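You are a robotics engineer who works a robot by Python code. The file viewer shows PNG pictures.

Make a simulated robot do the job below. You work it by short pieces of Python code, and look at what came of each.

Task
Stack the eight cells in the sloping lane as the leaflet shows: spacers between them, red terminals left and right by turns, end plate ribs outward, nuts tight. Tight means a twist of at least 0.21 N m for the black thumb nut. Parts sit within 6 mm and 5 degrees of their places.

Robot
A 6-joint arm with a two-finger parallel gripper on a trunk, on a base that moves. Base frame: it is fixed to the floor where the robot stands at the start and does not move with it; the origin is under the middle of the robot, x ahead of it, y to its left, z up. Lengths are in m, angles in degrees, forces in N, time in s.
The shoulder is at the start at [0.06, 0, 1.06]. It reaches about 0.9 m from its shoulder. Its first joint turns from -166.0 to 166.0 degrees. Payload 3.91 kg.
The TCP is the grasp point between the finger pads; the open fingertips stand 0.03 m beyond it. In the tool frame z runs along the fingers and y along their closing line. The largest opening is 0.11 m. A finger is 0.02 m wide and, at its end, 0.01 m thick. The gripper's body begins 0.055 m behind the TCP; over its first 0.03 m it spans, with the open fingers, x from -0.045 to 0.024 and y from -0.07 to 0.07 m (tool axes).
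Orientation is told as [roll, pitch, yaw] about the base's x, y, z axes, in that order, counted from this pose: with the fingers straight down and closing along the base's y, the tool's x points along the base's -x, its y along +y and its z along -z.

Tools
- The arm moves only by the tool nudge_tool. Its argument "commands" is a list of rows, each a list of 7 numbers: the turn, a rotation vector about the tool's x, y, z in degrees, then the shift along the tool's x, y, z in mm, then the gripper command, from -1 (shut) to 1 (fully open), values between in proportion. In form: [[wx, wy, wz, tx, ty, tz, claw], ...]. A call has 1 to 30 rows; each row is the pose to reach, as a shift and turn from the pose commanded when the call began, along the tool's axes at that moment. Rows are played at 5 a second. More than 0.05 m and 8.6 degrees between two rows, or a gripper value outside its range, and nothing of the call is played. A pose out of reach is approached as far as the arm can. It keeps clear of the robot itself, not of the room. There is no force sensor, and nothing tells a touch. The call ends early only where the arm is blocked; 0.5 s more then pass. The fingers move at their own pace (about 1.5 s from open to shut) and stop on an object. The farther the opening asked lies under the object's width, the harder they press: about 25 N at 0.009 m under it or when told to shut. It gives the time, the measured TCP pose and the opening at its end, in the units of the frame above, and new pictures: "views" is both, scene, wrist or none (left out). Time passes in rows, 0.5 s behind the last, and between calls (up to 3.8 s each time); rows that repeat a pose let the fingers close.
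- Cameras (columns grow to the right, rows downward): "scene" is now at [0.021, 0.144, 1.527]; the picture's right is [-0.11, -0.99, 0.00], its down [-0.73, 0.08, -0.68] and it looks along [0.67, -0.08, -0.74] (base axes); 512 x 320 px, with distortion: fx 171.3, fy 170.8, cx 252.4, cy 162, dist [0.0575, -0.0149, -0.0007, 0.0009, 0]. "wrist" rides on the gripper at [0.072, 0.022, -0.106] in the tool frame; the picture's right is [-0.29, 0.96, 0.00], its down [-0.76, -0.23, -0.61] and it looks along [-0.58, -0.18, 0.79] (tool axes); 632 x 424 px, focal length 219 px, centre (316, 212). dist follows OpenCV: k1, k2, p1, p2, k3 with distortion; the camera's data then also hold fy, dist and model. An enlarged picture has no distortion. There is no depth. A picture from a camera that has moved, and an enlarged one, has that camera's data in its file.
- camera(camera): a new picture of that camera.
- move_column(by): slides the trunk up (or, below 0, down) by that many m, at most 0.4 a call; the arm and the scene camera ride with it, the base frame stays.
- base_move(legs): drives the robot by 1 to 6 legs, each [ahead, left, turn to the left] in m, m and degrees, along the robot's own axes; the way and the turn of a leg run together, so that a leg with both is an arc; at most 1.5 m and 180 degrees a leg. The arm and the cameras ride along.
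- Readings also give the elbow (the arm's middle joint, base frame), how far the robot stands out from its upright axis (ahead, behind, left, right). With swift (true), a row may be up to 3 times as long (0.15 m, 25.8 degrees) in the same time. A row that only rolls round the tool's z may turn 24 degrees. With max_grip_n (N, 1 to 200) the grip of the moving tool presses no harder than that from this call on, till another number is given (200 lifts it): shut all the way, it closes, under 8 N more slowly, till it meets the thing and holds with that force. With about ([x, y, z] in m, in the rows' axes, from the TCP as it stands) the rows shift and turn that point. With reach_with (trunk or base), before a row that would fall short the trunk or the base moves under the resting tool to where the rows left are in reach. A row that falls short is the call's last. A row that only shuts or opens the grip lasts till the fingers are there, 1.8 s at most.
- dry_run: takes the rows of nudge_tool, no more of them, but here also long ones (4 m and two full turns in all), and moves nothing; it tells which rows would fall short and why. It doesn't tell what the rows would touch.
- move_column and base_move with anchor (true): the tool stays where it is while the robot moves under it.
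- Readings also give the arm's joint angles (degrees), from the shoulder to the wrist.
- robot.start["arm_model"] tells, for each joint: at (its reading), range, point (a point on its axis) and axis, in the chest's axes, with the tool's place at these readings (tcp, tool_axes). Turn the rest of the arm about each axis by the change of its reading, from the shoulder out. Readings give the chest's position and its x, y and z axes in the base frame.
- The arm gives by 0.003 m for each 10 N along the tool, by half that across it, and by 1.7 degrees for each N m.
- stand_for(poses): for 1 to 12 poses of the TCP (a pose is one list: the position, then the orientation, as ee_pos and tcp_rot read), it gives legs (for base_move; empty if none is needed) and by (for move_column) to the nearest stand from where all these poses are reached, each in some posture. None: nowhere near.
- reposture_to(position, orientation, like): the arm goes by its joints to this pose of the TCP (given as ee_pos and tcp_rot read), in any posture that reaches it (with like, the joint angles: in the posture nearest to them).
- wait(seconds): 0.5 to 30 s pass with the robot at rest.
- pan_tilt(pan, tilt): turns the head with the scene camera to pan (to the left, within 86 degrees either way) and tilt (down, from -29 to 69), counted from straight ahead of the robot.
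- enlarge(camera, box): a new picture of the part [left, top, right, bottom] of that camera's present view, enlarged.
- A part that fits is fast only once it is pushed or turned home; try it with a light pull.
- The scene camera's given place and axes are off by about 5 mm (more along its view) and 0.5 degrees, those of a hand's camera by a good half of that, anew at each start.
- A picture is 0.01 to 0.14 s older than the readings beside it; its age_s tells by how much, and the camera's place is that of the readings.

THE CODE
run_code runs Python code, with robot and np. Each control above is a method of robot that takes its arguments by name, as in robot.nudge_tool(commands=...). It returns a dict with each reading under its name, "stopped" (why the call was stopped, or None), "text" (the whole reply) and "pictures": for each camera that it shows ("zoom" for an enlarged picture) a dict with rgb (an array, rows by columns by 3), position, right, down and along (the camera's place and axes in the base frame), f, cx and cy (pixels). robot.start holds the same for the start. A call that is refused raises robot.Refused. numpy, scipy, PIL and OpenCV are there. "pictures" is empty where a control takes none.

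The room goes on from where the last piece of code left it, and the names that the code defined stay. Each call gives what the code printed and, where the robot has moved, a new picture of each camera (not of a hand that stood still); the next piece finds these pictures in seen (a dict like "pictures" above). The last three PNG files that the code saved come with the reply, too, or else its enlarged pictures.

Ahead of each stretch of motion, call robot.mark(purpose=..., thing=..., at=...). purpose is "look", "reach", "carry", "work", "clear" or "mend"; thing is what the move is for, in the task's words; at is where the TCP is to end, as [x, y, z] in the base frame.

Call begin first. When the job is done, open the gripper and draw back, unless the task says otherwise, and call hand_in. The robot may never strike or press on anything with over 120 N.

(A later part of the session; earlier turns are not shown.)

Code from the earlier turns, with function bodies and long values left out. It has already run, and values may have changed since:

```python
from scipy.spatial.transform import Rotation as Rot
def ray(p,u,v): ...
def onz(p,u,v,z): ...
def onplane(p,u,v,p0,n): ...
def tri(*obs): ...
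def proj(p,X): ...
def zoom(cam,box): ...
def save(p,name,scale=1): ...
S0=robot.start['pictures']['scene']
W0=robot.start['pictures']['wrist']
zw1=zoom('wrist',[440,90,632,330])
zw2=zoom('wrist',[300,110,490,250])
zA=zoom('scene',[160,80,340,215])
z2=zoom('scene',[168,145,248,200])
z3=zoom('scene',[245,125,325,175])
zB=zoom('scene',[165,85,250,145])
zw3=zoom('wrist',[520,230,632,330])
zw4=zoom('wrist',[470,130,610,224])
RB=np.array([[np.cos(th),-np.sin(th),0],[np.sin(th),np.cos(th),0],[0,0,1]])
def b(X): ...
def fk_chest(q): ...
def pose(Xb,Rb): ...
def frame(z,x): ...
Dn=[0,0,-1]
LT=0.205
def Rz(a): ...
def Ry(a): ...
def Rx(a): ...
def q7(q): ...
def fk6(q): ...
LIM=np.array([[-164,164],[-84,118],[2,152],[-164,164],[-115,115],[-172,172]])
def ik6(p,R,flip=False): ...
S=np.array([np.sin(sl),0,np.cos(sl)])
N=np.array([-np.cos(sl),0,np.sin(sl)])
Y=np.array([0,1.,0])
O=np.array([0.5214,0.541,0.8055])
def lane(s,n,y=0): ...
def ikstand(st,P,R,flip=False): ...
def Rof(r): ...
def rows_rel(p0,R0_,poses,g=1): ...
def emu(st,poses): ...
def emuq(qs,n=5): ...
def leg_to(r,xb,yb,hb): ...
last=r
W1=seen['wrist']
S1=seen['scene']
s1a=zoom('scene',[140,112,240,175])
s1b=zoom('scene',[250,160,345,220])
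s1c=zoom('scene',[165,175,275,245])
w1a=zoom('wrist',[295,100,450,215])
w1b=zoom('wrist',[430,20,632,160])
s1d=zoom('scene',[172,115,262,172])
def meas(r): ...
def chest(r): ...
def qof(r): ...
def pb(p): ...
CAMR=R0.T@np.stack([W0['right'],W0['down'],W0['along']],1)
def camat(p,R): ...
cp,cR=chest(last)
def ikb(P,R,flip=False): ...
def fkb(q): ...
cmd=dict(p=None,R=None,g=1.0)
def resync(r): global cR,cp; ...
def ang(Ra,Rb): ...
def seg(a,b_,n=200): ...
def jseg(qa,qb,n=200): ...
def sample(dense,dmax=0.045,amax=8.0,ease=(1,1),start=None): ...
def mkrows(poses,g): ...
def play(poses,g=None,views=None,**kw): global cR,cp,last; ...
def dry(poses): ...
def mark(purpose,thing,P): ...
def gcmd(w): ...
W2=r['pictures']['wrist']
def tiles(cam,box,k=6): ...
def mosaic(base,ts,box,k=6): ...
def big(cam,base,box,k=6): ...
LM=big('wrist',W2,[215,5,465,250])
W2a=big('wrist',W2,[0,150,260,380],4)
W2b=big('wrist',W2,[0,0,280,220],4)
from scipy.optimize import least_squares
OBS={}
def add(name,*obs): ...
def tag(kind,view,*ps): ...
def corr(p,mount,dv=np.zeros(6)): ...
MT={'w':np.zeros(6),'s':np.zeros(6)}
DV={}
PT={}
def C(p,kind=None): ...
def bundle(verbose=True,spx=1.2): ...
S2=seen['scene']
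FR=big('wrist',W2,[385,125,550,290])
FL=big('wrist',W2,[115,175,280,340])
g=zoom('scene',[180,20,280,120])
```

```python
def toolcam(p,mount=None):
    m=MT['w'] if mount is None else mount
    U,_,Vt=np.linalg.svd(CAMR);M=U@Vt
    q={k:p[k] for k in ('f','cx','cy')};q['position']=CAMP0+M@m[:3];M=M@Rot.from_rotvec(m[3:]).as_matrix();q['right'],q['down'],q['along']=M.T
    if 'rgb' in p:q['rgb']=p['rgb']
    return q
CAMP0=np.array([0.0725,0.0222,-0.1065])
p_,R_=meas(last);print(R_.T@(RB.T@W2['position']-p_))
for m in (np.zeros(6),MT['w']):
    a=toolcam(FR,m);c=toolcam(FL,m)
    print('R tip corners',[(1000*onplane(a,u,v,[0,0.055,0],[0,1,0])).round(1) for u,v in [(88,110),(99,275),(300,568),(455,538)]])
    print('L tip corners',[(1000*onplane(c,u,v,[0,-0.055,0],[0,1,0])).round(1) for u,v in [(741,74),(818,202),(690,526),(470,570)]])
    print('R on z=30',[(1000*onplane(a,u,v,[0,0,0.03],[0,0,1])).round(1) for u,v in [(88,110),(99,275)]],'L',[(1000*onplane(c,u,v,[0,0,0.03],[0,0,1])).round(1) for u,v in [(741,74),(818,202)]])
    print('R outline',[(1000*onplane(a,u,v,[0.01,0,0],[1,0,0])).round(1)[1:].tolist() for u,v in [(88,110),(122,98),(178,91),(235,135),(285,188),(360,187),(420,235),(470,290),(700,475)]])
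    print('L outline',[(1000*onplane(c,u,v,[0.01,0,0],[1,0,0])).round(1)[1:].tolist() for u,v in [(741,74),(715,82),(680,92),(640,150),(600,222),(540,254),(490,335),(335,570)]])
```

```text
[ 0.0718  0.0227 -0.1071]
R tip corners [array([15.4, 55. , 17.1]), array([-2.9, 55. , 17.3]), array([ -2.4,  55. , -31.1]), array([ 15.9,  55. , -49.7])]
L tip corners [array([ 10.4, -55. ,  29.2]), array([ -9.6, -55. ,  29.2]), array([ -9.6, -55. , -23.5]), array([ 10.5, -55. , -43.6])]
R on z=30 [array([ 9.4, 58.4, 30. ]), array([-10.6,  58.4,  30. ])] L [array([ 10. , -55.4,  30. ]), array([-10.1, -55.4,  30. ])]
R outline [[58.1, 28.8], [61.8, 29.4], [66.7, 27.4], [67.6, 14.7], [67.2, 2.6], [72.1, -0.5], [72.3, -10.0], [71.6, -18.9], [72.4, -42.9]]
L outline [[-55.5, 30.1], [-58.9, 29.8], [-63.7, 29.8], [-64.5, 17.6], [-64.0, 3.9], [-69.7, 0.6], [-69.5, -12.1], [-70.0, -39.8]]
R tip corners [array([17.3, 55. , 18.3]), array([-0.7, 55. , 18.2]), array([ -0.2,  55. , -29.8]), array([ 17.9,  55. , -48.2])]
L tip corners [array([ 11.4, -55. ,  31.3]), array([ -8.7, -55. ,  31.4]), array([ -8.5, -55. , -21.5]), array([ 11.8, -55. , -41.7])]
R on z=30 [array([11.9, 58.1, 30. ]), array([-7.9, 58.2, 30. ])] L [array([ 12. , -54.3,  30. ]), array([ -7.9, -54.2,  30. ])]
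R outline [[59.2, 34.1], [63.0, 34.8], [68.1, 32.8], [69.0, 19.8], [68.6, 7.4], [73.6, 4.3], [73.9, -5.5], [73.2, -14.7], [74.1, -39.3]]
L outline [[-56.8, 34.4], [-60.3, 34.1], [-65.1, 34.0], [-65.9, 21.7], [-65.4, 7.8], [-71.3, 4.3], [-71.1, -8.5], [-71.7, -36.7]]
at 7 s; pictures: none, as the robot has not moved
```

```python
CAMP0=np.array([0.0726,0.0223,-0.1070])
FOBS=[(FR,88,110,1,1),(FR,99,275,-1,1),(FL,741,74,1,-1),(FL,818,202,-1,-1)]
EXTRA=[]   # functions (points dict, cameras fn)->residuals
def bundle(verbose=True,spx=1.2,only=None):
    names=[n for n in OBS if len({o[0]['view'] for o in OBS[n]})>1];views=sorted({o[0]['view'] for n in names for o in OBS[n]})
    x0=np.r_[MT['w'],MT['s'],np.concatenate([DV.get(v,np.zeros(6)) for v in views]),np.concatenate([tri(*[(C(p),u,v) for p,u,v in OBS[n]])[0] for n in names]),0.056,0.01,0.03]
    pics={id(o[0]):o[0] for n in names for o in OBS[n]};nv=12+6*len(views)
    def res(x,det=False):
        m={'w':x[:6],'s':x[6:12]};dv=dict(zip(views,x[12:nv].reshape(-1,6)));X=x[nv:-3].reshape(-1,3);hw,hx,hz=x[-3:]
        cc={k:corr(p,m[p['kind']],dv[p['view']]) for k,p in pics.items()}
        out=[];D={}
        for n,P in zip(names,X):
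            for p,u,v in OBS[n]:
                e=proj(cc[id(p)],P)[0]-[u,v];out+=list(e/(spx*p.get('sig',1)));D.setdefault(n,[]).append(round(float(np.linalg.norm(e)),1))
        if det: return D
        out+=list(m['w']/([0.003]*3+[0.005]*3))+list(m['s']/([0.005,0.005,0.01]+[0.009]*3))
        for v in views: out+=list(dv[v]/([0.0006]*3+[0.0012]*3))
        for p,u,v,sx,sy in FOBS: out+=list((proj(toolcam(p,m['w']),[sx*hx,sy*hw,hz])[0]-[u,v])/2.5)
        out+=[(hw-0.055)/0.0015,(hx-0.01)/0.0005,(hz-0.03)/0.001]
        PP=dict(zip(names,X))
        for f in EXTRA: out+=list(f(PP))
        return np.array(out)
    s=least_squares(res,x0,loss='soft_l1',f_scale=2,x_scale=0.001);x=s.x
    MT['w'],MT['s']=x[:6],x[6:12];DV.update(dict(zip(views,x[12:nv].reshape(-1,6))));PT.update(dict(zip(names,x[nv:-3].reshape(-1,3))))
    sd=np.sqrt(np.diag(np.linalg.inv(s.jac.T@s.jac)))
    print('wrist',(x[:3]*1000).round(1),np.degrees(x[3:6]).round(2),'+-',(sd[:3]*1000).round(1),np.degrees(sd[3:6]).round(2),'finger',x[-3:]*1000);print('scene',(x[6:9]*1000).round(1),np.degrees(x[9:12]).round(2))
    if verbose:
        D=res(x,True)
        for i,n in enumerate(names):
            if only is None or any(n.startswith(o) for o in only): print(n,PT[n],(1000*sd[nv+3*i:][:3]).round(1),D[n])
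        print({v:((DV[v][:3]*1000).round(1).tolist(),np.degrees(DV[v][3:]).round(2).tolist()) for v in views})
bundle(only=['bolt','rod','bed','shelf','E','Y','P1','P7','R1','L1','g','nut'])
```

```text
wrist [-1.9 -0.6  2.1] [-0.08  0.16 -0.22] +- [0.4 0.7 2.2] [0.15 0.1  0.09] finger [56.3274  9.9486 30.0239]
scene [-0.5 -6.5  8.4] [0.21 0.23 0.28]
boltFL [0.4249 0.6708 0.7727] [1.7 2.1 3.2] [0.6, 0.1, 0.5, 0.2]
boltFR [0.4233 0.3975 0.7715] [1.7 1.5 2.8] [0.6, 0.4, 0.9, 0.6, 0.1, 0.2]
boltBR [0.6996 0.3935 0.7752] [4.5 1.7 5.5] [0.7, 0.7]
nut1 [0.3601 0.6129 0.7775] [1.8 2.  3.3] [0.8, 0.2, 0.8, 2.4]
rodR [0.5953 0.428  1.1077] [1.4 0.8 2.2] [1.8, 1.6, 1.4, 1.0]
rodL [0.5953 0.6374 1.1072] [3.3 1.8 3.2] [0.3, 0.4, 0.7]
bedTL [0.6504 0.5904 1.1078] [1.5 1.  2.5] [2.1, 1.2, 0.9, 0.2]
bedTR [0.6504 0.4726 1.1048] [1.4 0.8 2.4] [4.0, 1.1, 0.8]
bedBL [0.5205 0.5923 0.817 ] [1.8 1.9 3. ] [0.4, 0.6, 0.8, 0.9]
bedBR [0.5208 0.4744 0.8151] [1.6 1.3 2.8] [0.5, 0.7, 0.1]
shelfFL [0.4359 0.6572 0.8517] [1.7 1.9 3. ] [0.7, 0.2, 0.6, 0.4]
shelfFR [0.4331 0.4085 0.8519] [1.6 1.5 2.8] [2.2, 0.9, 1.0, 1.8]
R1r [0.6616 0.0321 0.8686] [1.6 1.2 3. ] [0.7, 1.6, 0.3]
R1b [0.6623 0.1402 0.8689] [1.6 1.2 2.8] [1.2, 0.4, 0.5]
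L1r [0.6628 0.2016 0.8685] [1.6 1.1 2.8] [0.9, 0.7, 1.6, 0.1, 1.1]
L1b [0.6632 0.3098 0.8689] [1.6 1.2 2.8] [0.5, 0.4, 1.5]
E1fl [0.441  0.3419 0.8579] [1.9 1.4 3.3] [0.1, 0.1]
E1fr [0.439  0.3277 0.8615] [1.9 1.3 3.3] [0.0, 0.0]
E1br [0.5869 0.3266 0.8629] [1.5 1.3 3. ] [0.1, 0.0]
E2fl [0.4423 0.3011 0.8558] [1.9 1.3 3.4] [0.5, 0.4]
E2fr [0.4398 0.2864 0.8604] [1.9 1.3 3.4] [0.6, 0.5]
E2br [0.5864 0.2864 0.867 ] [1.5 1.3 3. ] [0.7, 0.3]
Y1f [0.4393 0.254  0.8632] [2.  1.2 3.6] [2.0, 1.4]
Y1b [0.5855 0.2524 0.8631] [1.5 1.2 2.8] [1.3, 0.8, 0.4]
Y2f [0.4385 0.2233 0.8643] [1.9 1.2 3.6] [0.7, 0.6]
Y2b [0.5856 0.2229 0.8634] [1.5 1.2 2.8] [0.5, 0.5, 0.3]
P1f [0.4364 0.193  0.8647] [2.  1.2 3.7] [0.5, 0.4]
P1b [0.587  0.1929 0.8614] [2.7 1.2 4. ] [0.6, 0.5]
P7f [0.4361 0.0133 0.8665] [2.3 1.6 4.5] [0.3, 0.2]
P7b [0.5833 0.0129 0.8654] [3.2 1.7 4.8] [0.6, 0.5]
gRtopFi [0.5948 0.4565 1.0903] [1.4 0.8 2.5] [1.7, 0.3]
gLtopBi [0.6405 0.6084 1.0523] [1.5 1.1 2.5] [0.6, 0.1, 0.6]
{'S0': ([-0.2, 0.1, 0.3], [0.04, -0.0, 0.03]), 'S1': ([0.2, -0.2, -0.3], [-0.03, 0.01, -0.04]), 'W0': ([-0.0, -0.1, -0.3], [-0.02, 0.03, -0.02]), 'W1': ([0.0, 0.1, 0.1], [0.01, -0.02, 0.04]), 'W2': ([-0.0, 0.1, 0.1], [-0.01, -0.02, -0.01])}
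at 7 s; pictures: none, as the robot has not moved
```

```python
def setlane(O_,slope,yaw=0):
    global O,S,N,Y,RL
    sl=np.radians(slope);Z=Rz(yaw);O=np.array(O_);S=Z@[np.sin(sl),0,np.cos(sl)];N=Z@[-np.cos(sl),0,np.sin(sl)];Y=Z@[0,1.,0];RL=np.stack([S,N,Y],1)
setlane([0.5195,0.533,0.8145],24.6)
def lane(s,n,y=0): return O+s*S+n*N+y*Y
def inlane(P): return (np.array(P)-O)@RL
EX,EY,EZ=np.eye(3)
ENV={}
def wbox(n,lo,hi): ENV[n]=('w',np.array(lo,float),np.array(hi,float))
def lbox(n,lo,hi): ENV[n]=('l',np.array(lo,float),np.array(hi,float))
wbox('bench',[0.305,-0.12,0.72],[1.0,1.2,0.765]);wbox('lanebase',[0.408,0.383,0.76],[0.715,0.686,0.773])
lbox('back',[-0.012,-0.03,-0.127],[0.335,-0.015,0.127]);lbox('bed',[0,-0.015,-0.06],[0.32,0,0.06]);lbox('shelf',[-0.012,-0.03,-0.125],[0,0.094,0.125])
for sg,nm in ((1,'L'),(-1,'R')):
    a=sorted([sg*0.076,sg*0.088]);lbox('guide'+nm,[0,-0.015,a[0]],[0.28,0.05,a[1]])
    lbox('rod'+nm,[0,0.046,sg*0.105-0.008],[0.298,0.062,sg*0.105+0.008])
wbox('support',[0.62,0.41,0.77],[0.71,0.66,1.05])
RACK=dict(E1=(0.3345,0.014),E2=(0.2935,0.014),Y1=(0.253,0.003),Y2=(0.223,0.003),**{f'P{i+1}':(0.193-0.03*i,0.002) for i in range(7)})
for k,(y,t) in RACK.items():
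    wbox(k,[0.438,y-t/2,0.77],[0.587,y+t/2,0.863])
    if k[0]=='P': wbox(k+'tab',[0.49,y-t/2,0.86],[0.533,y+t/2,0.882])
CELLS={f'{c}{i+1}':np.array([0.662+0.058*i,y]) for c,y in (('L',0.256),('R',0.086)) for i in range(4)}
for k,(x,y) in CELLS.items(): wbox(k,[x-0.0135,y-0.074,0.77],[x+0.0135,y+0.074,0.869])
wbox('wall',[1.0,-1,0],[1.1,2,2.5])
def boxpts(lo,hi,d=0.008):
    ax=[np.linspace(a,c,max(2,int(np.ceil((c-a)/d))+1)) for a,c in zip(lo,hi)]
    G=np.stack(np.meshgrid(*ax,indexing='ij'),-1).reshape(-1,3)
    return G[(np.isclose(G,lo)|np.isclose(G,hi)).any(1)]
def handpts(w):
    f=[];
    for sg in (1,-1):
        for t,z0,z1 in ((0.010,0.002,0.03),(0.015,-0.055,0.002)):
            a=sorted([sg*w/2,sg*(w/2+t)]);f.append(boxpts([-0.01,a[0],z0],[0.01,a[1],z1],0.005))
    body=[boxpts([-0.045,-0.075,-0.11],[0.03,0.075,-0.055]),boxpts([0.055,0.002,-0.14],[0.105,0.045,-0.095]),boxpts([-0.042,-0.042,-0.25],[0.042,0.042,-0.11],0.015)]
    return np.vstack(f),np.vstack(body)
def envdist(P,skip=()):
    out={};PL=inlane(P)
    for n,(fr,lo,hi) in ENV.items():
        if n in skip: continue
        Q=P if fr=='w' else PL;d=np.maximum(lo-Q,Q-hi);out[n]=(np.linalg.norm(np.maximum(d,0),axis=1)+np.minimum(d.max(1),0)).min()
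    return out
def clear(poses,w,held=None,skip=(),thr=0.02):
    pts=[(cmd['p'],cmd['R'])]+list(poses);dn=[]
    for a,c in zip(pts[:-1],pts[1:]): dn+=seg(a,c,3)
    f,body=handpts(w);sets=dict(fing=f,body=body);res={}
    if held is not None: sets['held']=boxpts(*held,0.006)
    for i,(p,R) in enumerate(dn):
        cur_={k:p+v@R.T for k,v in sets.items()}
        q=ikb(p,R)
        if q is None: res['IK']=(-1,i//3);continue
        _,_,e,wc=fk6(q);ax=np.linspace(cp+cR@e,cp+cR@wc,12)
        for k,P in list(cur_.items())+[('arm',ax)]:
            for n,d in envdist(P,skip).items():
                d-=0.05*(k=='arm')
                if d<thr and d<res.get(k+':'+n,(1,))[0]: res[k+':'+n]=(d,i//3)
    return {k:(round(v[0]*1000,1),v[1]) for k,v in res.items()}
def route(way,blend=0.8,start=None):
    """way: list of (kind,P,R[,blend]); kind L (straight) or J (by joints). Corners are rounded in joint space."""
    a=start or (cmd['p'],cmd['R']);qa=ikb(*a);segs=[]
    for w in way:
        c=(np.array(w[1],float),w[2]);qb=ikb(*c)
        if qb is None: raise ValueError(f'no IK {c[0]}')
        if w[0]=='L': Q=np.array([qa]+[ikb(*x) for x in seg(a,c,60)])
        else: Q=np.linspace(qa,qb,121)
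        ps=[fkb(q) for q in Q];P=np.array([x[0] for x in ps]);Rs=Rot.from_matrix(np.array([x[1] for x in ps]))
        cc=np.r_[0,np.cumsum(np.maximum(np.linalg.norm(np.diff(P,axis=0),axis=1)/0.045,np.degrees((Rs[:-1].inv()*Rs[1:]).magnitude())/8)+1e-9)]
        segs.append((Q,cc,w[3] if len(w)>3 else blend));a=c;qa=qb
    at=lambda s,t: np.array([np.interp(t,s[1],s[0][:,k]) for k in range(6)])
    out=[];t0=0
    for i,s in enumerate(segs):
        if i+1<len(segs):
            b1=min(s[2],s[1][-1]-t0,s[1][-1]*0.7);b2=min(s[2],segs[i+1][1][-1]*0.5)
        else: b1=b2=0
        out+=[at(s,t) for t in np.linspace(t0,s[1][-1]-b1,60)[1:]]
        if b1>0:
            A,B_,C_=at(s,s[1][-1]-b1),s[0][-1],at(segs[i+1],b2)
            out+=[(1-t)**2*A+2*t*(1-t)*B_+t*t*C_ for t in np.linspace(0,1,21)[1:]]
        t0=b2
    route.q=np.array(out)
    if (route.q<LIM[:,0]).any() or (route.q>LIM[:,1]).any() or np.abs(np.diff(route.q,axis=0)).max()>20: print('JOINT LIMIT/JUMP',route.q.min(0),route.q.max(0))
    return [fkb(q) for q in out]
RD=frame(Dn,[-1,0,0])
path=sample(route([('J',[0.56,0.30,1.17],frame([0.1,0.1,-1],[-1,0.3,0]),2.5),('J',[0.5125,0.2935,0.98],RD,1),('L',[0.5125,0.2935,0.925],RD)]))
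print(len(path),clear(path,0.11,thr=0.04),dry(path))
```

```text
13 {'fing:back': (np.float64(36.3), 2), 'fing:rodR': (np.float64(38.5), 6), 'fing:E1': (np.float64(32.8), 12), 'fing:Y2': (np.float64(32.3), 12), 'fing:P1tab': (np.float64(36.9), 12), 'fing:Y1': (np.float64(34.5), 12)} every row is in reach
at 7 s; pictures: scene, wrist
```

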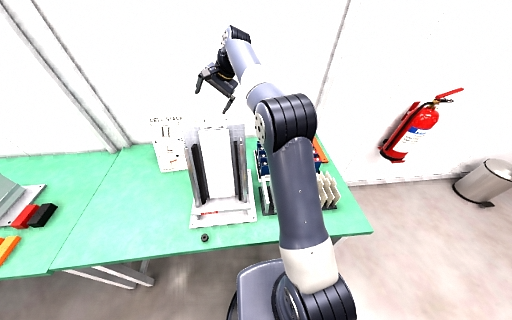

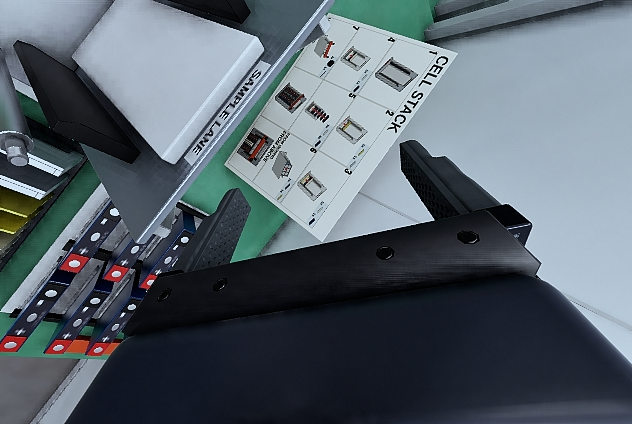

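```python
mark('reach','end plate',[0.5125,0.2935,0.870])
r=play(path,gcmd(0.030),views='both')
W3=r['pictures']['wrist'];tag('w','W3',W3)
W3a=big('wrist',W3,[200,0,460,270],4);tag('w','W3',W3a);save(W3a,'a.png')
W3b=big('wrist',W3,[400,0,632,270],4);tag('w','W3',W3b);save(W3b,'b.png')
```

```text
t 10.4 pos [0.5123 0.2949 0.925 ] err mm [-0.2  1.4 -0. ] deg [-0.2  0.3  0. ] w 0.0299 q [ 1.1 33.8 98.5  0.4 48.  -1.3] cz 1.059
at 10 s; pictures: scene, wrist, a.png, b.png
```

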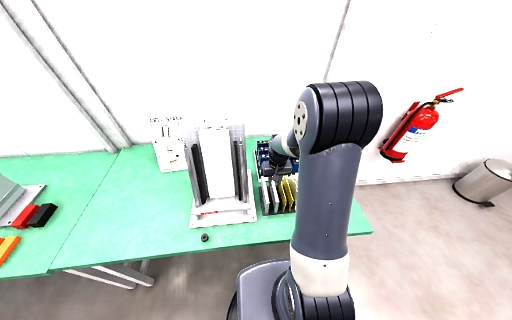

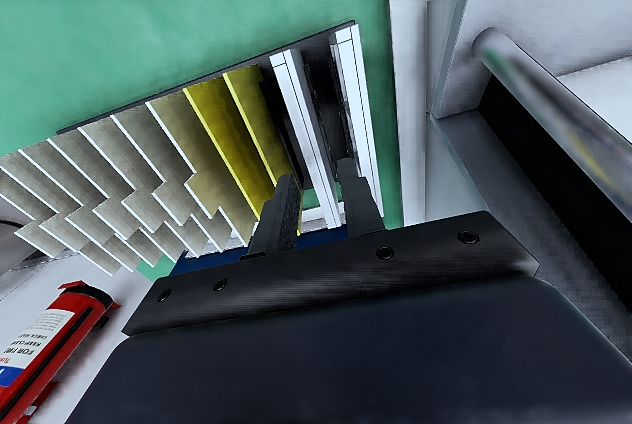

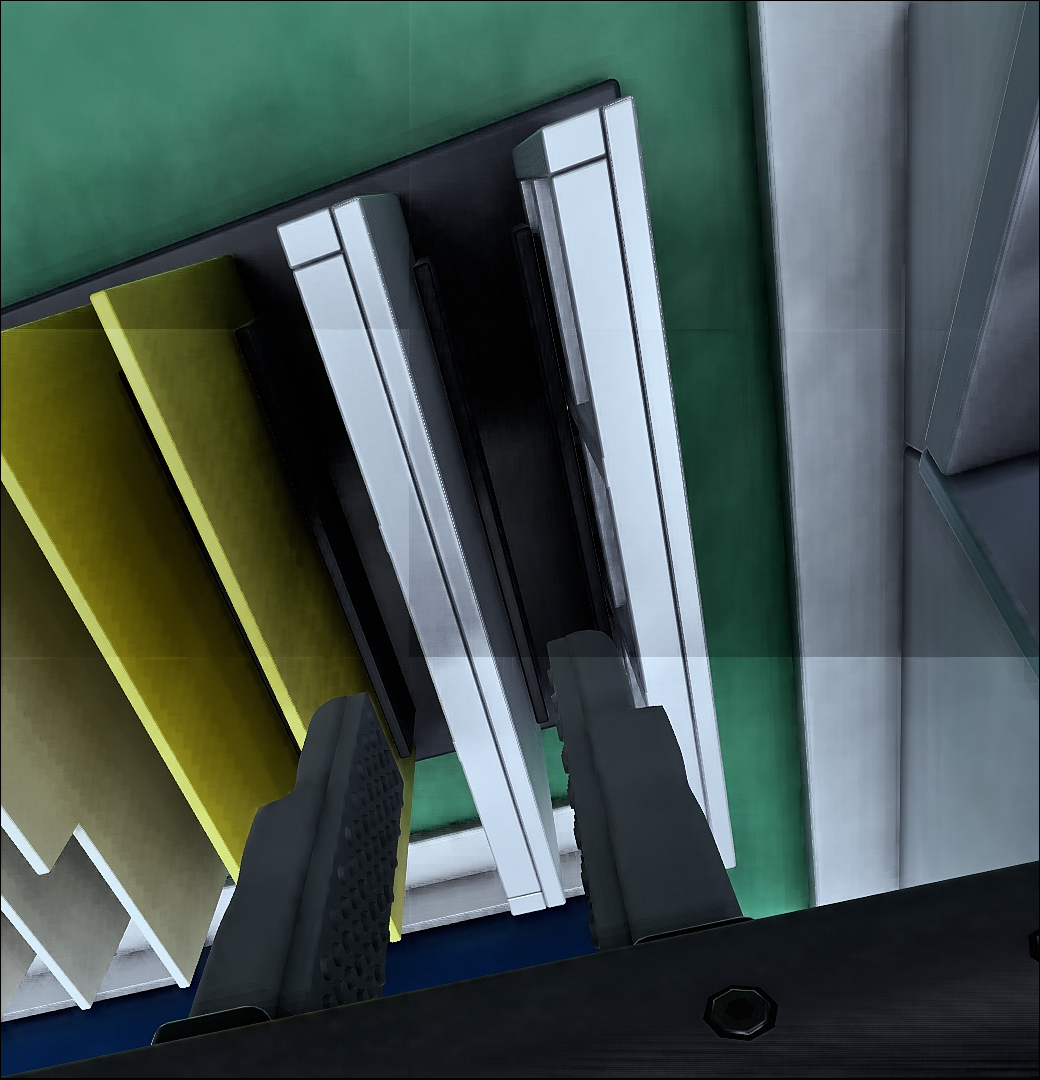

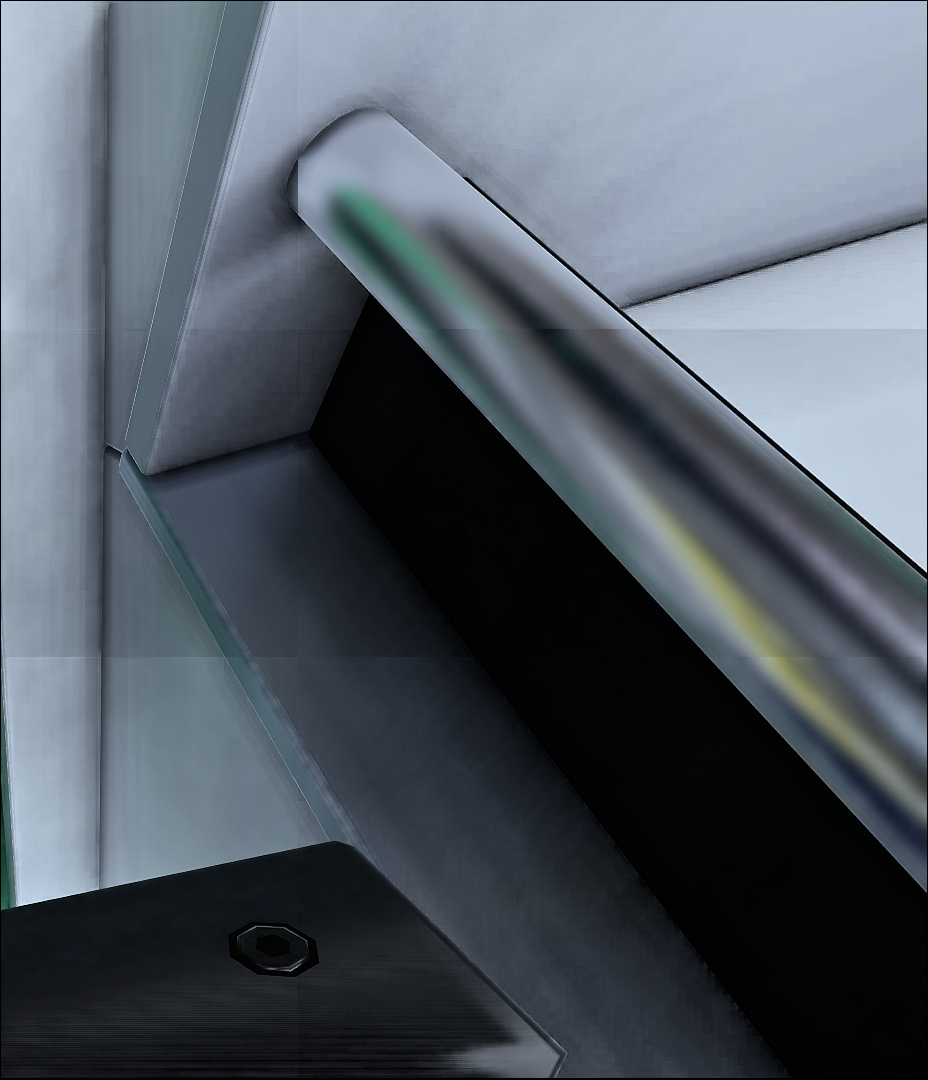

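```python
add('E2fr',(W3a,277,229));add('E2fl',(W3a,359,197));add('E2br',(W3a,513,915));OBS['E2bl']=[(W2a,180,170),(W3a,565,905)]
OBS['E1fr']=[o for o in OBS['E1fr']];add('E1fr',(W3a,542,129));add('E1fl',(W3a,634,96));OBS['E1bl']=[(W2a,252,82),(W3a,735,866)]
add('Y1f',(W3a,98,295));add('Y1b',(W3a,394,940));add('P1b',(W3a,185,986));add('P2b',(W3a,87,1007));add('rackFL',(W3a,617,81))
OBS['E2fl']=OBS['E2fl'][1:];OBS['E1fl']=OBS['E1fl'][1:]
bundle(only=['E','Y','P1','P2','bed','rod','shelf'])
```

```text
wrist [-1.6 -0.5  1.1] [-0.16  0.09 -0.27] +- [0.3 0.7 2. ] [0.11 0.08 0.08] finger [56.604   9.9932 29.7139]
scene [-0.8 -7.   7.6] [0.24 0.32 0.18]
rodR [0.5946 0.4273 1.109 ] [1.2 0.6 2. ] [1.7, 1.7, 1.2, 1.0]
rodL [0.5946 0.6364 1.1082] [3.2 1.7 3.1] [0.3, 0.5, 0.6]
bedTL [0.6497 0.5896 1.1089] [1.3 0.9 2.3] [2.1, 1.0, 0.9, 0.2]
bedTR [0.6497 0.4718 1.1061] [1.3 0.6 2.2] [4.1, 1.3, 0.8]
bedBL [0.5199 0.5906 0.8186] [1.6 1.5 2.8] [0.4, 0.6, 0.6, 0.8]
bedBR [0.5201 0.473  0.817 ] [1.4 0.8 2.5] [0.5, 0.9, 0.3]
shelfFL [0.4354 0.6555 0.853 ] [1.5 1.6 2.8] [0.6, 0.2, 0.5, 0.3]
shelfFR [0.4328 0.4072 0.8537] [1.4 1.2 2.5] [2.1, 0.9, 0.9, 1.8]
E1fl [0.4393 0.3401 0.8626] [1.2 0.8 2.8] [0.9, 0.2]
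E1fr [0.4391 0.3263 0.863 ] [1.2 0.7 2.5] [0.3, 1.1, 0.3]
E1bl [0.5855 0.3379 0.8669] [1.3 0.7 2.2] [3.9, 1.5]
E1br [0.586  0.3254 0.8651] [1.3 0.9 2.6] [0.3, 0.1]
E2fl [0.4389 0.2976 0.8653] [1.2 0.7 2.5] [0.4, 0.1]
E2fr [0.4389 0.2841 0.8646] [1.2 0.7 2.5] [2.1, 1.3, 0.6]
E2bl [0.5852 0.2964 0.8673] [1.3 0.7 2.2] [0.2, 0.1]
E2br [0.5854 0.2834 0.8665] [1.3 0.7 2.2] [2.7, 1.1, 1.1]
Y1f [0.4387 0.2531 0.8654] [1.2 0.7 2.3] [1.9, 1.7, 0.1]
Y1b [0.5848 0.2517 0.8664] [1.3 0.7 2.2] [2.0, 0.5, 0.2, 0.6]
Y2f [0.4378 0.2223 0.8673] [1.7 0.9 3.2] [0.8, 0.6]
Y2b [0.5847 0.222  0.8659] [1.3 0.8 2.2] [0.5, 0.4, 0.3]
P1f [0.4356 0.1921 0.8678] [1.7 0.9 3.2] [0.5, 0.4]
P1b [0.5852 0.192  0.8658] [1.6 0.9 2.3] [0.7, 0.8, 0.1]
P2f [0.4364 0.1632 0.8693] [1.8 0.9 3.3] [1.1, 0.9]
P2b [0.5849 0.1623 0.8658] [1.5 1.  2.3] [1.2, 0.8, 0.1]
{'S0': ([-0.2, 0.2, 0.3], [0.05, 0.0, 0.03]), 'S1': ([0.2, -0.2, -0.2], [-0.05, 0.01, -0.04]), 'W0': ([-0.1, -0.0, -0.2], [-0.01, 0.04, -0.01]), 'W1': ([0.0, 0.1, 0.2], [0.01, -0.03, 0.05]), 'W2': ([-0.2, -0.2, 0.3], [-0.04, 0.0, -0.0]), 'W3': ([0.2, 0.2, -0.4], [0.01, -0.01, -0.02])}
at 10 s; pictures: none, as the robot has not moved
```

```python
RD=Rz(-0.4)@frame(Dn,[-1,0,0])
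G=np.array([0.512,0.290,0.873])
path=sample(route([('L',G+[0,0,0.03],RD),('L',G,RD)]),dmax=0.02)
r=play(path+[path[-1]],[gcmd(0.030)]*len(path)+[-1],views='wrist')
W4=r['pictures']['wrist'];tag('w','W4',W4)
W4a=big('wrist',W4,[170,0,430,270],4);tag('w','W4',W4a);save(W4a,'a.png')
```

```text
t 12.3 pos [0.512  0.2897 0.873 ] err mm [-0.  -0.3  0. ] deg [-0.   0.4  0. ] w 0.0137 q [ 1.5 40.4 99.8  0.1 40.  -1. ] cz 1.059
at 12 s; pictures: scene, wrist, a.png
```

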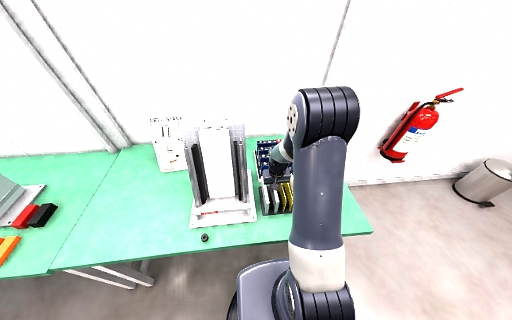

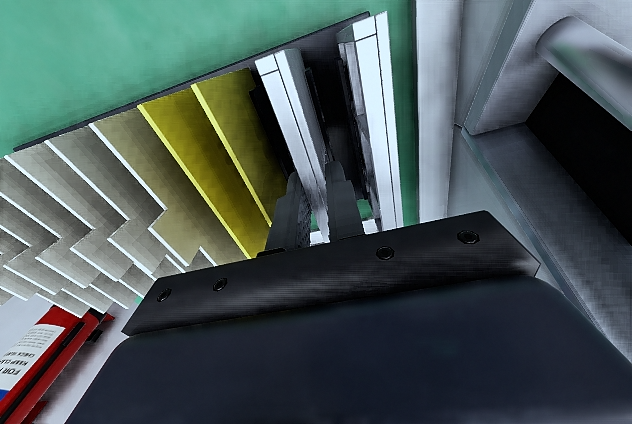

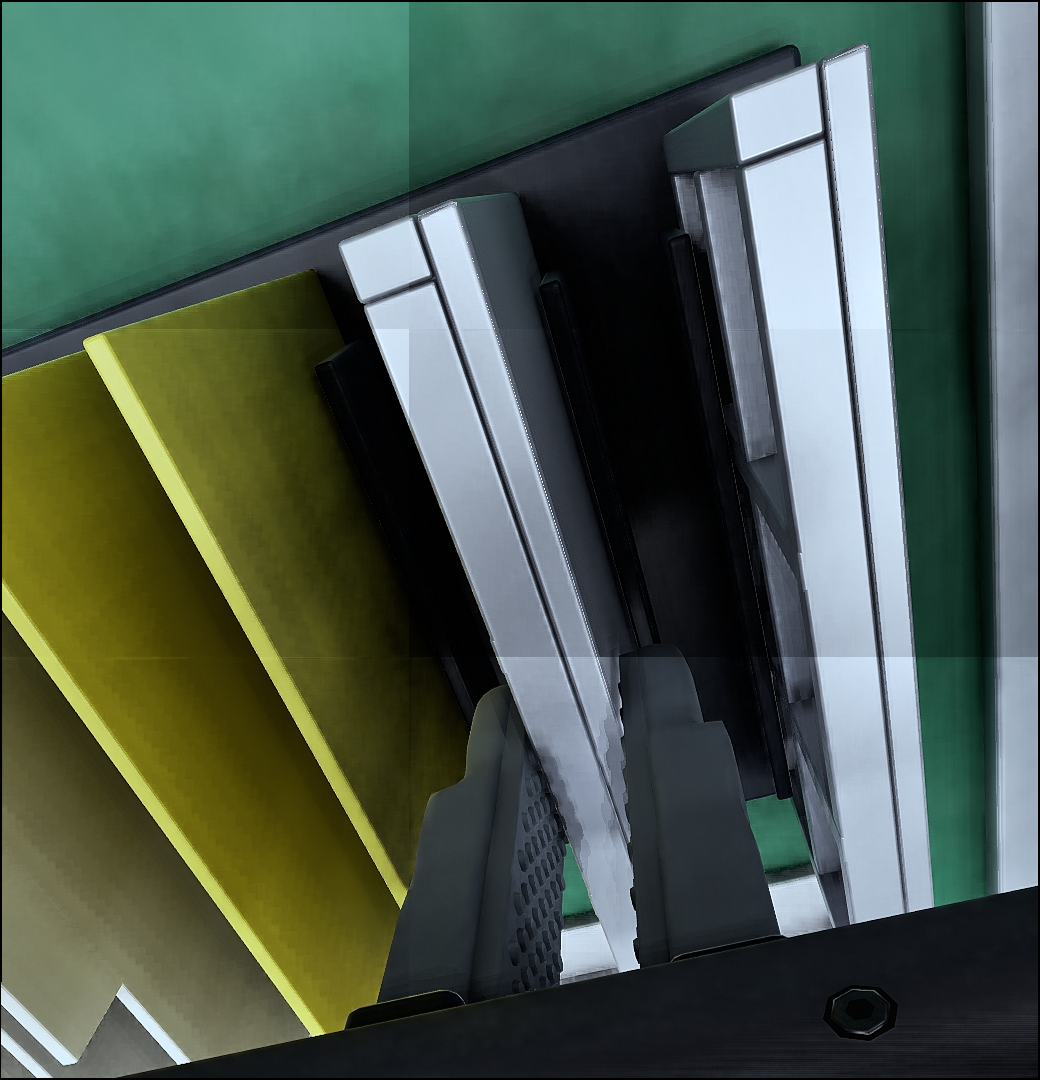

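```python
add('E1fr',(W4a,731,96));add('E1fl',(W4a,869,45));add('Y1f',(W4a,93,338));add('rackFL',(W4a,797,46))
add('P1tabfb',(W4a,123,988),(W3a,79,827))
bundle(only=['E1','Y1','P1'])
tc=toolcam(W4a)
print([1000*onplane(tc,u,v,[0,0,0.007],EZ) for u,v in [(339,243),(456,201)]], 1000*onplane(tc,517,193,[0,0.007,0],EY))
def RLane(side,tilt=0):
    a=np.radians(tilt);return frame(-N*np.cos(a)-S*np.sin(a),side*Y)
ENV.pop('E2',None)
heldE=([-0.074,-0.007,0.007],[0.074,0.007,0.100])
pre=lane(0.055,0.185)
way=[('L',G+[0,0,0.115],RD,1.0),('J',[0.36,0.45,0.98],frame([0.6,0.15,-0.8],[-0.5,-0.4,-0.5]),2),('J',pre,RLane(1,8))]
for w in way: print(ikb(w[1],w[2]))
for way in ([('L',G+[0,0,0.115],RD,1.0),('J',pre,RLane(1,8))],):
    path=sample(route(way));print(len(path),clear(path,0.014,heldE,thr=0.03),dry(path))
    print(np.array([np.r_[p,R[:,2],R[:,0]] for p,R in path]).round(3))
```

```text
wrist [-1.9 -0.4  1.6] [-0.09  0.15 -0.22] +- [0.3 0.7 2. ] [0.1  0.08 0.08] finger [56.4613  9.969  29.7593]
scene [-0.5 -7.7  7.8] [0.17 0.26 0.26]
E1fl [0.4391 0.3409 0.863 ] [1.1 0.7 2.6] [1.1, 0.3, 0.2]
E1fr [0.4389 0.3272 0.863 ] [1.1 0.6 2.4] [0.3, 1.0, 0.5, 0.3]
E1bl [0.5856 0.3387 0.8665] [1.3 0.7 2.1] [4.1, 1.5]
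E1br [0.5861 0.3261 0.8646] [1.3 0.9 2.6] [0.3, 0.1]
Y1f [0.4384 0.2539 0.8655] [1.1 0.7 2.2] [1.9, 1.7, 0.6, 0.4]
Y1b [0.5849 0.2524 0.8657] [1.3 0.7 2.1] [2.0, 0.6, 0.3, 0.7]
P1f [0.4354 0.1929 0.8675] [1.7 0.9 3.2] [0.5, 0.4]
P1b [0.585  0.1927 0.8653] [1.5 0.9 2.2] [0.7, 0.7, 0.1]
P1tabfb [0.5302 0.1942 0.8655] [1.7 1.8 2.7] [0.2, 0.2]
{'S0': ([-0.2, 0.2, 0.3], [0.05, -0.0, 0.03]), 'S1': ([0.2, -0.2, -0.2], [-0.05, 0.02, -0.04]), 'W0': ([-0.0, 0.0, -0.2], [0.0, 0.04, -0.01]), 'W1': ([0.0, 0.2, 0.2], [0.02, -0.03, 0.05]), 'W2': ([-0.3, -0.1, 0.4], [-0.04, 0.01, -0.01]), 'W3': ([-0.0, 1.0, -0.1], [0.03, 0.02, -0.01]), 'W4': ([0.4, -0.9, -0.4], [-0.02, -0.03, -0.0])}
[array([74.4209, -6.2902,  7.    ]), array([74.2265,  6.9221,  7.    ])] [ 73.5202   7.     104.467 ]
[ 1.5641 26.4504 95.8298  0.0355 57.6756 -1.0853]
[-42.5302   3.2108 138.2846 -76.2999  17.5419  79.784 ]
[ -68.1644   32.998   128.621   -99.2003   52.4704 -111.6384]
36 {'fing:E1': (np.float64(20.4), 0), 'fing:Y1': (np.float64(18.4), 0), 'held:bench': (np.float64(16.2), 0), 'held:E1': (np.float64(-7.0), 9), 'held:Y1': (np.float64(12.4), 9), 'held:Y2': (np.float64(23.1), 9), 'held:rodR': (np.float64(-7.5), 28), 'body:rodR': (np.float64(2.8), 14), 'body:guideR': (np.float64(24.4), 15), 'held:shelf': (np.float64(13.3), 30), 'held:guideR': (np.float64(-5.9), 27), 'held:back': (np.float64(27.3), 25), 'held:bed': (np.float64(19.9), 28), 'held:guideL': (np.float64(29.1), 34)} would fall short: row 22, 23, 24, 25, 26, 27, 28, 29, 30 (row 22: joint 6 at its end (1 is at the shoulder); short by 0.003 m and 92.0 degrees; another posture of the arm reaches the last pose; with reach_with the robot looks for a place from which the rows are in reach)
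[[ 0.512  0.29   0.898  0.     0.    -1.    -1.     0.007 -0.   ]
 [ 0.512  0.29   0.942  0.     0.    -1.    -1.     0.007 -0.   ]
 [ 0.509  0.293  0.981 -0.01  -0.023 -1.    -0.998 -0.059  0.011]
 [ 0.502  0.299  0.979 -0.025 -0.07  -0.997 -0.982 -0.186  0.037]
 [ 0.496  0.304  0.974 -0.034 -0.118 -0.992 -0.948 -0.309  0.07 ]
 [ 0.49   0.309  0.97  -0.039 -0.165 -0.986 -0.899 -0.426  0.107]
 [ 0.484  0.314  0.966 -0.039 -0.211 -0.977 -0.833 -0.533  0.148]
 [ 0.479  0.318  0.962 -0.033 -0.256 -0.966 -0.753 -0.629  0.193]
 [ 0.475  0.322  0.959 -0.022 -0.3   -0.954 -0.661 -0.711  0.239]
 [ 0.471  0.327  0.956 -0.007 -0.342 -0.94  -0.557 -0.779  0.287]
 [ 0.467  0.331  0.954  0.013 -0.381 -0.925 -0.444 -0.831  0.336]
 [ 0.464  0.335  0.952  0.037 -0.417 -0.908 -0.325 -0.865  0.384]
 [ 0.461  0.34   0.951  0.065 -0.45  -0.891 -0.201 -0.88   0.43 ]
 [ 0.459  0.345  0.95   0.097 -0.479 -0.873 -0.074 -0.878  0.473]
 [ 0.456  0.35   0.949  0.132 -0.504 -0.854  0.051 -0.856  0.514]
 [ 0.455  0.355  0.948  0.171 -0.525 -0.834  0.174 -0.817  0.55 ]
 [ 0.453  0.361  0.947  0.211 -0.541 -0.814  0.291 -0.76   0.581]
 [ 0.451  0.367  0.947  0.254 -0.552 -0.794  0.401 -0.687  0.606]
 [ 0.45   0.374  0.947  0.299 -0.559 -0.774  0.501 -0.599  0.625]
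 [ 0.448  0.381  0.947  0.344 -0.56  -0.753  0.588 -0.497  0.638]
 [ 0.446  0.388  0.947  0.39  -0.556 -0.733  0.662 -0.384  0.644]
 [ 0.445  0.396  0.947  0.437 -0.547 -0.714  0.721 -0.262  0.642]
 [ 0.443  0.404  0.947  0.483 -0.533 -0.695  0.763 -0.134  0.633]
 [ 0.44   0.413  0.947  0.528 -0.514 -0.676  0.788 -0.001  0.616]
 [ 0.438  0.423  0.947  0.572 -0.489 -0.658  0.795  0.133  0.592]
 [ 0.435  0.432  0.947  0.614 -0.46  -0.641  0.784  0.265  0.561]
 [ 0.431  0.442  0.947  0.654 -0.426 -0.625  0.756  0.394  0.523]
 [ 0.427  0.453  0.947  0.691 -0.388 -0.61   0.711  0.515  0.478]
 [ 0.422  0.463  0.947  0.725 -0.346 -0.596  0.651  0.628  0.427]
 [ 0.417  0.474  0.946  0.755 -0.299 -0.584  0.576  0.729  0.371]
 [ 0.411  0.485  0.946  0.781 -0.25  -0.572  0.488  0.816  0.31 ]
 [ 0.404  0.496  0.945  0.803 -0.197 -0.562  0.389  0.888  0.245]
 [ 0.396  0.507  0.944  0.821 -0.142 -0.554  0.282  0.943  0.176]
 [ 0.388  0.518  0.943  0.833 -0.085 -0.546  0.169  0.98   0.105]
 [ 0.379  0.528  0.942  0.841 -0.027 -0.541  0.053  0.998  0.033]
 [ 0.374  0.533  0.942  0.842 -0.    -0.539  0.     1.     0.   ]]
at 12 s; pictures: scene, wrist
```

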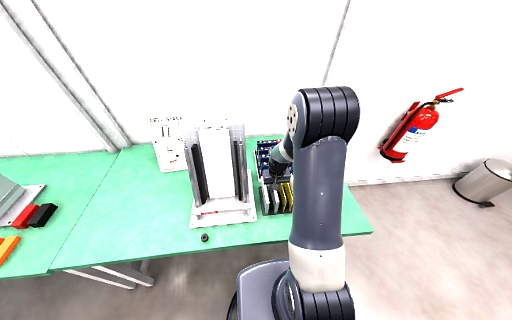

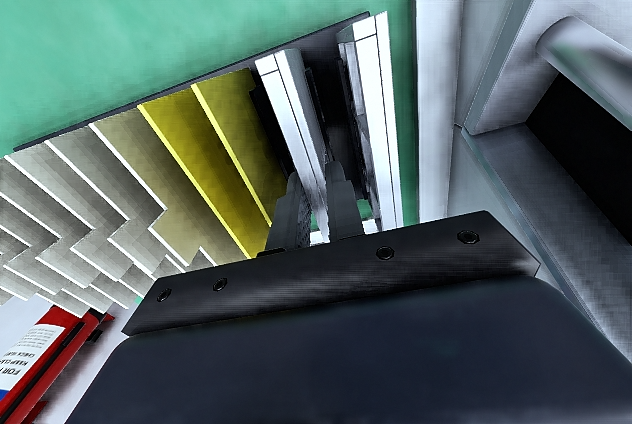

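```python
from scipy.optimize import minimize
import time
def mkrows(poses,g):
    gs=[g]*len(poses) if np.isscalar(g) else list(g);out=[];prev=np.zeros(3)
    for (p,R),gg in zip(poses,gs):
        v=Rot.from_matrix(cmd['R'].T@R).as_rotvec();a=np.linalg.norm(v)
        if a>1e-6:
            v2=v*(1-2*np.pi/a)
            if np.linalg.norm(v2-prev)<np.linalg.norm(v-prev): v=v2
        prev=v;out.append([float(x) for x in list(np.degrees(v))+list(1000*cmd['R'].T@(p-cmd['p']))+[gg]])
    return out
def vR(a,ax):
    a=np.radians(a);c,s=np.cos(a),np.sin(a);R=np.zeros((len(a),3,3))
    if ax=='z': R[:,0,0]=c;R[:,1,1]=c;R[:,0,1]=-s;R[:,1,0]=s;R[:,2,2]=1
    else: R[:,0,0]=c;R[:,2,2]=c;R[:,0,2]=s;R[:,2,0]=-s;R[:,1,1]=1
    return R
def vfk(Q):
    Ra=cR@vR(-Q[:,0],'z')@vR(Q[:,1],'y');sh=cp+cR@[0.06,0,0];e=sh+Ra@np.array([-0.03,0,0.364]);Rb=Ra@vR(Q[:,2],'y');w=e+Rb@np.array([0.03,0,0.336])
    R=Rb@vR(Q[:,3],'z')@vR(Q[:,4],'y')@vR(Q[:,5],'z');return w+R[:,:,2]*LT,R,e,w
def steps(P,R):
    tr=np.einsum('nij,nij->n',R[:-1],R[1:]);return np.linalg.norm(np.diff(P,axis=0),axis=1)/0.045,np.degrees(np.arccos(np.clip((tr-1)/2,-1,1)))/8
def edgepts(lo,hi,d):
    G=boxpts(lo,hi,d);return G[((np.isclose(G,lo)|np.isclose(G,hi)).sum(1))>=2]
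def selfenv():
    wbox('trunk',cp+[-0.2,-0.19,-0.5],cp+[0.18,0.19,-0.165]);wbox('shoulder',cp+[-0.04,-0.10,-0.17],cp+[0.16,0.10,0.08]);wbox('head',cp+[-0.12,0.06,0.44],cp+[0.06,0.22,0.56])
def plan(qa,qb,w,held=None,va=None,vb=None,margin=0.03,skip=(),n=36,smooth=1.0):
    """cubic Bezier in joint space with a free middle bump; va, vb: joint directions at the ends"""
    selfenv()
    pts=[edgepts([-0.01,-w/2-0.015,-0.055],[0.01,w/2+0.015,0.03],0.03),edgepts([-0.045,-0.075,-0.11],[0.03,0.075,-0.055],0.04),edgepts([0.055,0.002,-0.14],[0.105,0.045,-0.095],0.06),edgepts([-0.04,-0.04,-0.25],[0.04,0.04,-0.11],0.08)]
    if held is not None: pts.append(edgepts(*held,0.02))
    pts=np.vstack(pts);t=np.linspace(0,1,n)[:,None]
    from math import comb
    Bm=np.hstack([comb(5,k)*t**k*(1-t)**(5-k) for k in range(6)])
    names=[k for k in ENV if k not in skip];lo=np.array([ENV[k][1] for k in names],np.float32);hi=np.array([ENV[k][2] for k in names],np.float32);isl=np.array([ENV[k][0]=='l' for k in names])
    def ctrl(x):
        c=np.linspace(qa,qb,6);c[2]+=x[:6];c[3]+=x[6:12]
        c[1]=qa+va/np.linalg.norm(va)*(8+abs(x[12])) if va is not None else (qa+c[2])/2
        c[4]=qb-vb/np.linalg.norm(vb)*(8+abs(x[13])) if vb is not None else (qb+c[3])/2
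        return c
    def dist(Q):
        P,R,e,wc=vfk(Q);X=(P[:,None]+np.einsum('nij,kj->nki',R,pts)).astype(np.float32);out=np.empty((len(Q),len(names)))
        for m,Z in ((~isl,X),(isl,((X-O)@RL).astype(np.float32))):
            bl,bh=Z.min(1),Z.max(1)
            for j in np.where(m)[0]:
                g=np.linalg.norm(np.maximum(np.maximum(lo[j]-bh,bl-hi[j]),0),axis=1);out[:,j]=g;k=g<margin
                if k.any():
                    d=np.maximum(lo[j]-Z[k],Z[k]-hi[j]);out[k,j]=(np.sqrt((np.maximum(d,0)**2).sum(2))+np.minimum(d.max(2),0)).min(1)
        return out,P,R
    d0=dist(np.array([qa,qb]))[0]
    need=np.minimum(margin,np.minimum(d0[0]+0.12*t,d0[1]+0.12*(1-t)))
    def res(x):
        Q=Bm@ctrl(x);d,P,R=dist(Q);a,c=steps(P,R)
        lim=np.maximum(0,np.maximum(LIM[:,0]+[5,5,8,5,5,5]-Q,Q-LIM[:,1]+[5,5,6,5,5,5]))
        dq=np.abs(np.diff(Q,axis=0))/14
        return np.r_[a*1.2,c,dq.ravel()*0.5,np.maximum(need-d,0).ravel()*500,lim.ravel()*0.5,np.diff(P,2,axis=0).ravel()*150*smooth]
    best=None
    for x0 in (np.zeros(14),np.r_[0,-15,10,0,0,0,0,-15,10,0,0,0,10,10]):
        s=least_squares(res,x0+0.01,diff_step=None,x_scale=10,max_nfev=40,jac=lambda x:(lambda r0:np.stack([(res(x+0.05*np.eye(14)[k])-r0)/0.05 for k in range(14)],1))(res(x)))
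        if best is None or s.cost<best.cost: best=s
    t=np.linspace(0,1,201)[1:,None];Q=np.hstack([comb(5,k)*t**k*(1-t)**(5-k) for k in range(6)])@ctrl(best.x)
    plan.q=Q;P,R,_,_=vfk(Q);return list(zip(P,R))
def qdir(P,R,d,flip=False): return ikb(np.array(P)+0.002*np.array(d),R,flip)-ikb(P,R,flip)
_ikb=ikb
t0=time.time()
up=G+[0,0,0.085]
for flip in (True,False):
    mid=plan(ikb(up,RD),ikb(pre,RLane(1,8),flip),0.014,heldE,qdir(up,RD,EZ),None)
    path=sample(seg((cmd['p'],cmd['R']),(up,RD),30)+mid)
    print(flip,len(path),time.time()-t0,clear(path,0.014,heldE,thr=0.03),dry(path));print(plan.q[::20].round(0))
    if flip: pathF=path
```

```text
True 22 2.585413932800293 {'fing:E1': (np.float64(20.4), 0), 'fing:Y1': (np.float64(18.4), 0), 'held:bench': (np.float64(16.1), 0), 'held:E1': (np.float64(30.0), 0), 'held:Y1': (np.float64(27.6), 2), 'held:rodR': (np.float64(-6.5), 6), 'held:back': (np.float64(29.7), 6), 'held:guideR': (np.float64(-6.0), 7), 'held:bed': (np.float64(26.1), 7), 'held:guideL': (np.float64(28.0), 10), 'held:rodL': (np.float64(29.7), 11), 'held:shelf': (np.float64(29.1), 20)} every row is in reach
[[  2.  29.  97.   0.  53.  -1.]
 [ -1.  22.  97.  -5.  61.   3.]
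 [ -9.  18. 100.  -9.  60.  12.]
 [-20.  16. 107.  -7.  49.  23.]
 [-33.  16. 114.   4.  31.  33.]
 [-47.  17. 122.  22.  10.  43.]
 [-59.  19. 128.  43. -12.  50.]
 [-67.  22. 132.  63. -31.  57.]
 [-71.  26. 133.  76. -44.  61.]
 [-71.  29. 132.  81. -50.  65.]]
False 36 9.325822114944458 {'fing:E1': (np.float64(20.4), 0), 'fing:Y1': (np.float64(18.4), 0), 'held:bench': (np.float64(16.1), 0), 'held:E1': (np.float64(27.6), 2), 'held:Y1': (np.float64(27.6), 2), 'held:rodR': (np.float64(29.1), 25)} every row is in reach
[[  2.  29.  97.   0.  53.  -1.]
 [ -3.  26.  96.  -5.  61.  -5.]
 [-12.  24.  97. -16.  69. -13.]
 [-25.  25.  99. -29.  76. -22.]
 [-38.  26. 104. -40.  80. -32.]
 [-50.  29. 109. -50.  81. -42.]
 [-59.  31. 114. -59.  80. -52.]
 [-65.  32. 119. -67.  76. -64.]
 [-69.  33. 123. -77.  69. -78.]
 [-69.  33. 126. -88.  61. -95.]]
at 12 s; pictures: scene, wrist
```

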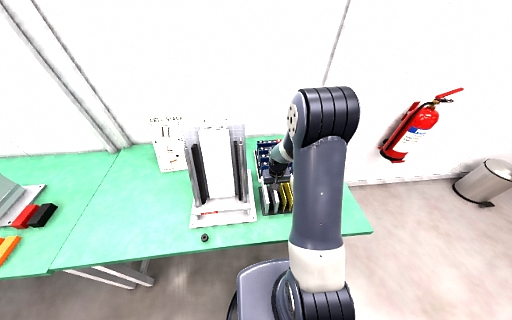

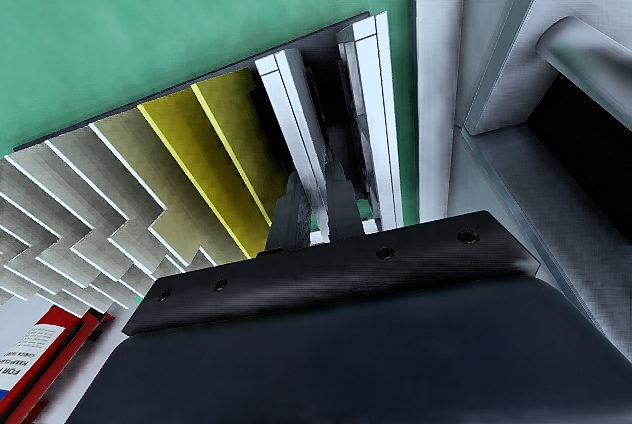

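```python
def planx(*a,**k):
    lbox('vol',[0,-0.03,-0.114],[0.3,0.062,0.114]);sk=tuple(k.pop('skip',()))+('rodL','rodR','guideL','guideR','bed')
    try: return plan(*a,skip=sk,**k)
    finally: ENV.pop('vol')
mid=planx(ikb(up,RD),ikb(pre,RLane(1,8),True),0.014,heldE,qdir(up,RD,EZ),None,n=48)
path=sample(seg((cmd['p'],cmd['R']),(up,RD),30)+mid)
print(len(path),clear(path,0.014,heldE,thr=0.03),dry(path));print(plan.q[::20].round(0))
print(np.array([np.r_[p,R[:,2],R[:,0],ikb(p,R)] for p,R in path]).round(2))
```

```text
23 {'fing:E1': (np.float64(20.4), 0), 'fing:Y1': (np.float64(18.4), 0), 'held:bench': (np.float64(16.2), 0), 'held:E1': (np.float64(30.0), 0), 'held:Y1': (np.float64(27.5), 2), 'held:rodR': (np.float64(29.9), 10), 'body:shoulder': (np.float64(14.4), 19), 'arm:shoulder': (np.float64(18.2), 18)} every row is in reach
[[  2.  29.  97.   0.  53.  -1.]
 [  2.  19. 101.  -0.  52.  -1.]
 [  0.   8. 112.   4.  37.   1.]
 [ -4.  -2. 123.  15.  20.   2.]
 [-11. -10. 131.  32.   5.   5.]
 [-21. -14. 135.  53.  -6.   9.]
 [-32. -13. 135.  72. -13.  16.]
 [-43.  -7. 133.  86. -20.  25.]
 [-53.   4. 130.  93. -28.  37.]
 [-61.  18. 129.  90. -39.  52.]]
[[   0.51    0.29    0.9     0.     -0.     -1.     -1.      0.01   -0.      1.56   36.92   99.75    0.04   43.28   -1.09]
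 [   0.51    0.29    0.94    0.     -0.     -1.     -1.      0.01   -0.      1.56   31.38   98.3     0.04   50.27   -1.09]
 [   0.51    0.29    0.99    0.03   -0.     -1.     -1.      0.01   -0.03    1.62   25.5    97.54   -0.15   55.31   -0.97]
 [   0.5     0.29    1.02    0.16   -0.     -0.99   -0.99    0.02   -0.16    1.49   17.71  102.56    0.15   50.41   -0.46]
 [   0.49    0.3     1.03    0.29    0.02   -0.96   -0.96    0.04   -0.29    0.83   11.8   108.17    1.91   42.97    0.09]
 [   0.48    0.31    1.04    0.41    0.05   -0.91   -0.91    0.07   -0.41   -0.3     6.72  113.49    4.89   35.29    0.66]
 [   0.47    0.33    1.05    0.52    0.09   -0.85   -0.85    0.13   -0.51   -1.86    2.23  118.35    8.95   27.86    1.3 ]
 [   0.47    0.34    1.06    0.62    0.13   -0.78   -0.78    0.21   -0.59   -3.84   -1.72  122.66   13.98   20.9     2.02]
 [   0.46    0.36    1.07    0.69    0.16   -0.7    -0.71    0.3    -0.63   -6.21   -5.16  126.35   19.86   14.53    2.87]
 [   0.45    0.37    1.08    0.75    0.19   -0.63   -0.65    0.4    -0.65   -8.95   -8.07  129.41   26.45    8.81    3.86]
 [   0.44    0.38    1.09    0.8     0.21   -0.57   -0.58    0.51   -0.63  -12.03  -10.42  131.81   33.59    3.78    5.04]
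 [   0.44    0.39    1.1     0.83    0.22   -0.52   -0.53    0.62   -0.58  -15.4   -12.18  133.58 -138.86    0.6  -173.6 ]
 [   0.43    0.4     1.11    0.85    0.23   -0.48   -0.48    0.72   -0.5   -19.02  -13.32  134.74 -131.2     4.37 -171.92]
 [   0.43    0.41    1.11    0.86    0.24   -0.46   -0.44    0.8    -0.4   -22.85  -13.81  135.35 -123.52    7.62 -169.96]
 [   0.42    0.42    1.11    0.86    0.25   -0.45   -0.41    0.87   -0.29  -26.9   -13.64  135.46 -115.98   10.49 -167.62]
 [   0.42    0.44    1.11    0.85    0.26   -0.46   -0.37    0.91   -0.16  -31.17  -12.71  135.13 -108.7    13.12 -164.8 ]
 [   0.41    0.45    1.1     0.83    0.27   -0.49   -0.33    0.94   -0.04  -35.75  -10.91  134.4  -101.79   15.74 -161.34]
 [   0.41    0.47    1.09    0.81    0.28   -0.52   -0.28    0.96    0.08  -40.8    -7.89  133.28  -95.42   18.67 -156.85]
 [   0.4     0.5     1.07    0.77    0.26   -0.58   -0.2     0.97    0.17  -46.73   -2.86  131.75  -90.02   22.63 -150.46]
 [   0.39    0.52    1.03    0.74    0.2    -0.64   -0.09    0.98    0.19  -53.77    5.57  130.01  -87.39   28.99 -140.83]
 [   0.38    0.53    0.99    0.75    0.09   -0.65   -0.01    0.99    0.12  -60.4    16.52  128.88  -89.86   37.82 -129.02]
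 [   0.38    0.53    0.95    0.81    0.01   -0.58    0.01    1.      0.03  -66.04   28.21  128.6   -96.15   48.11 -116.67]
 [   0.37    0.53    0.94    0.84   -0.     -0.54    0.      1.      0.    -68.17   33.    128.62  -99.2    52.47 -111.63]]
at 12 s; pictures: scene, wrist
```

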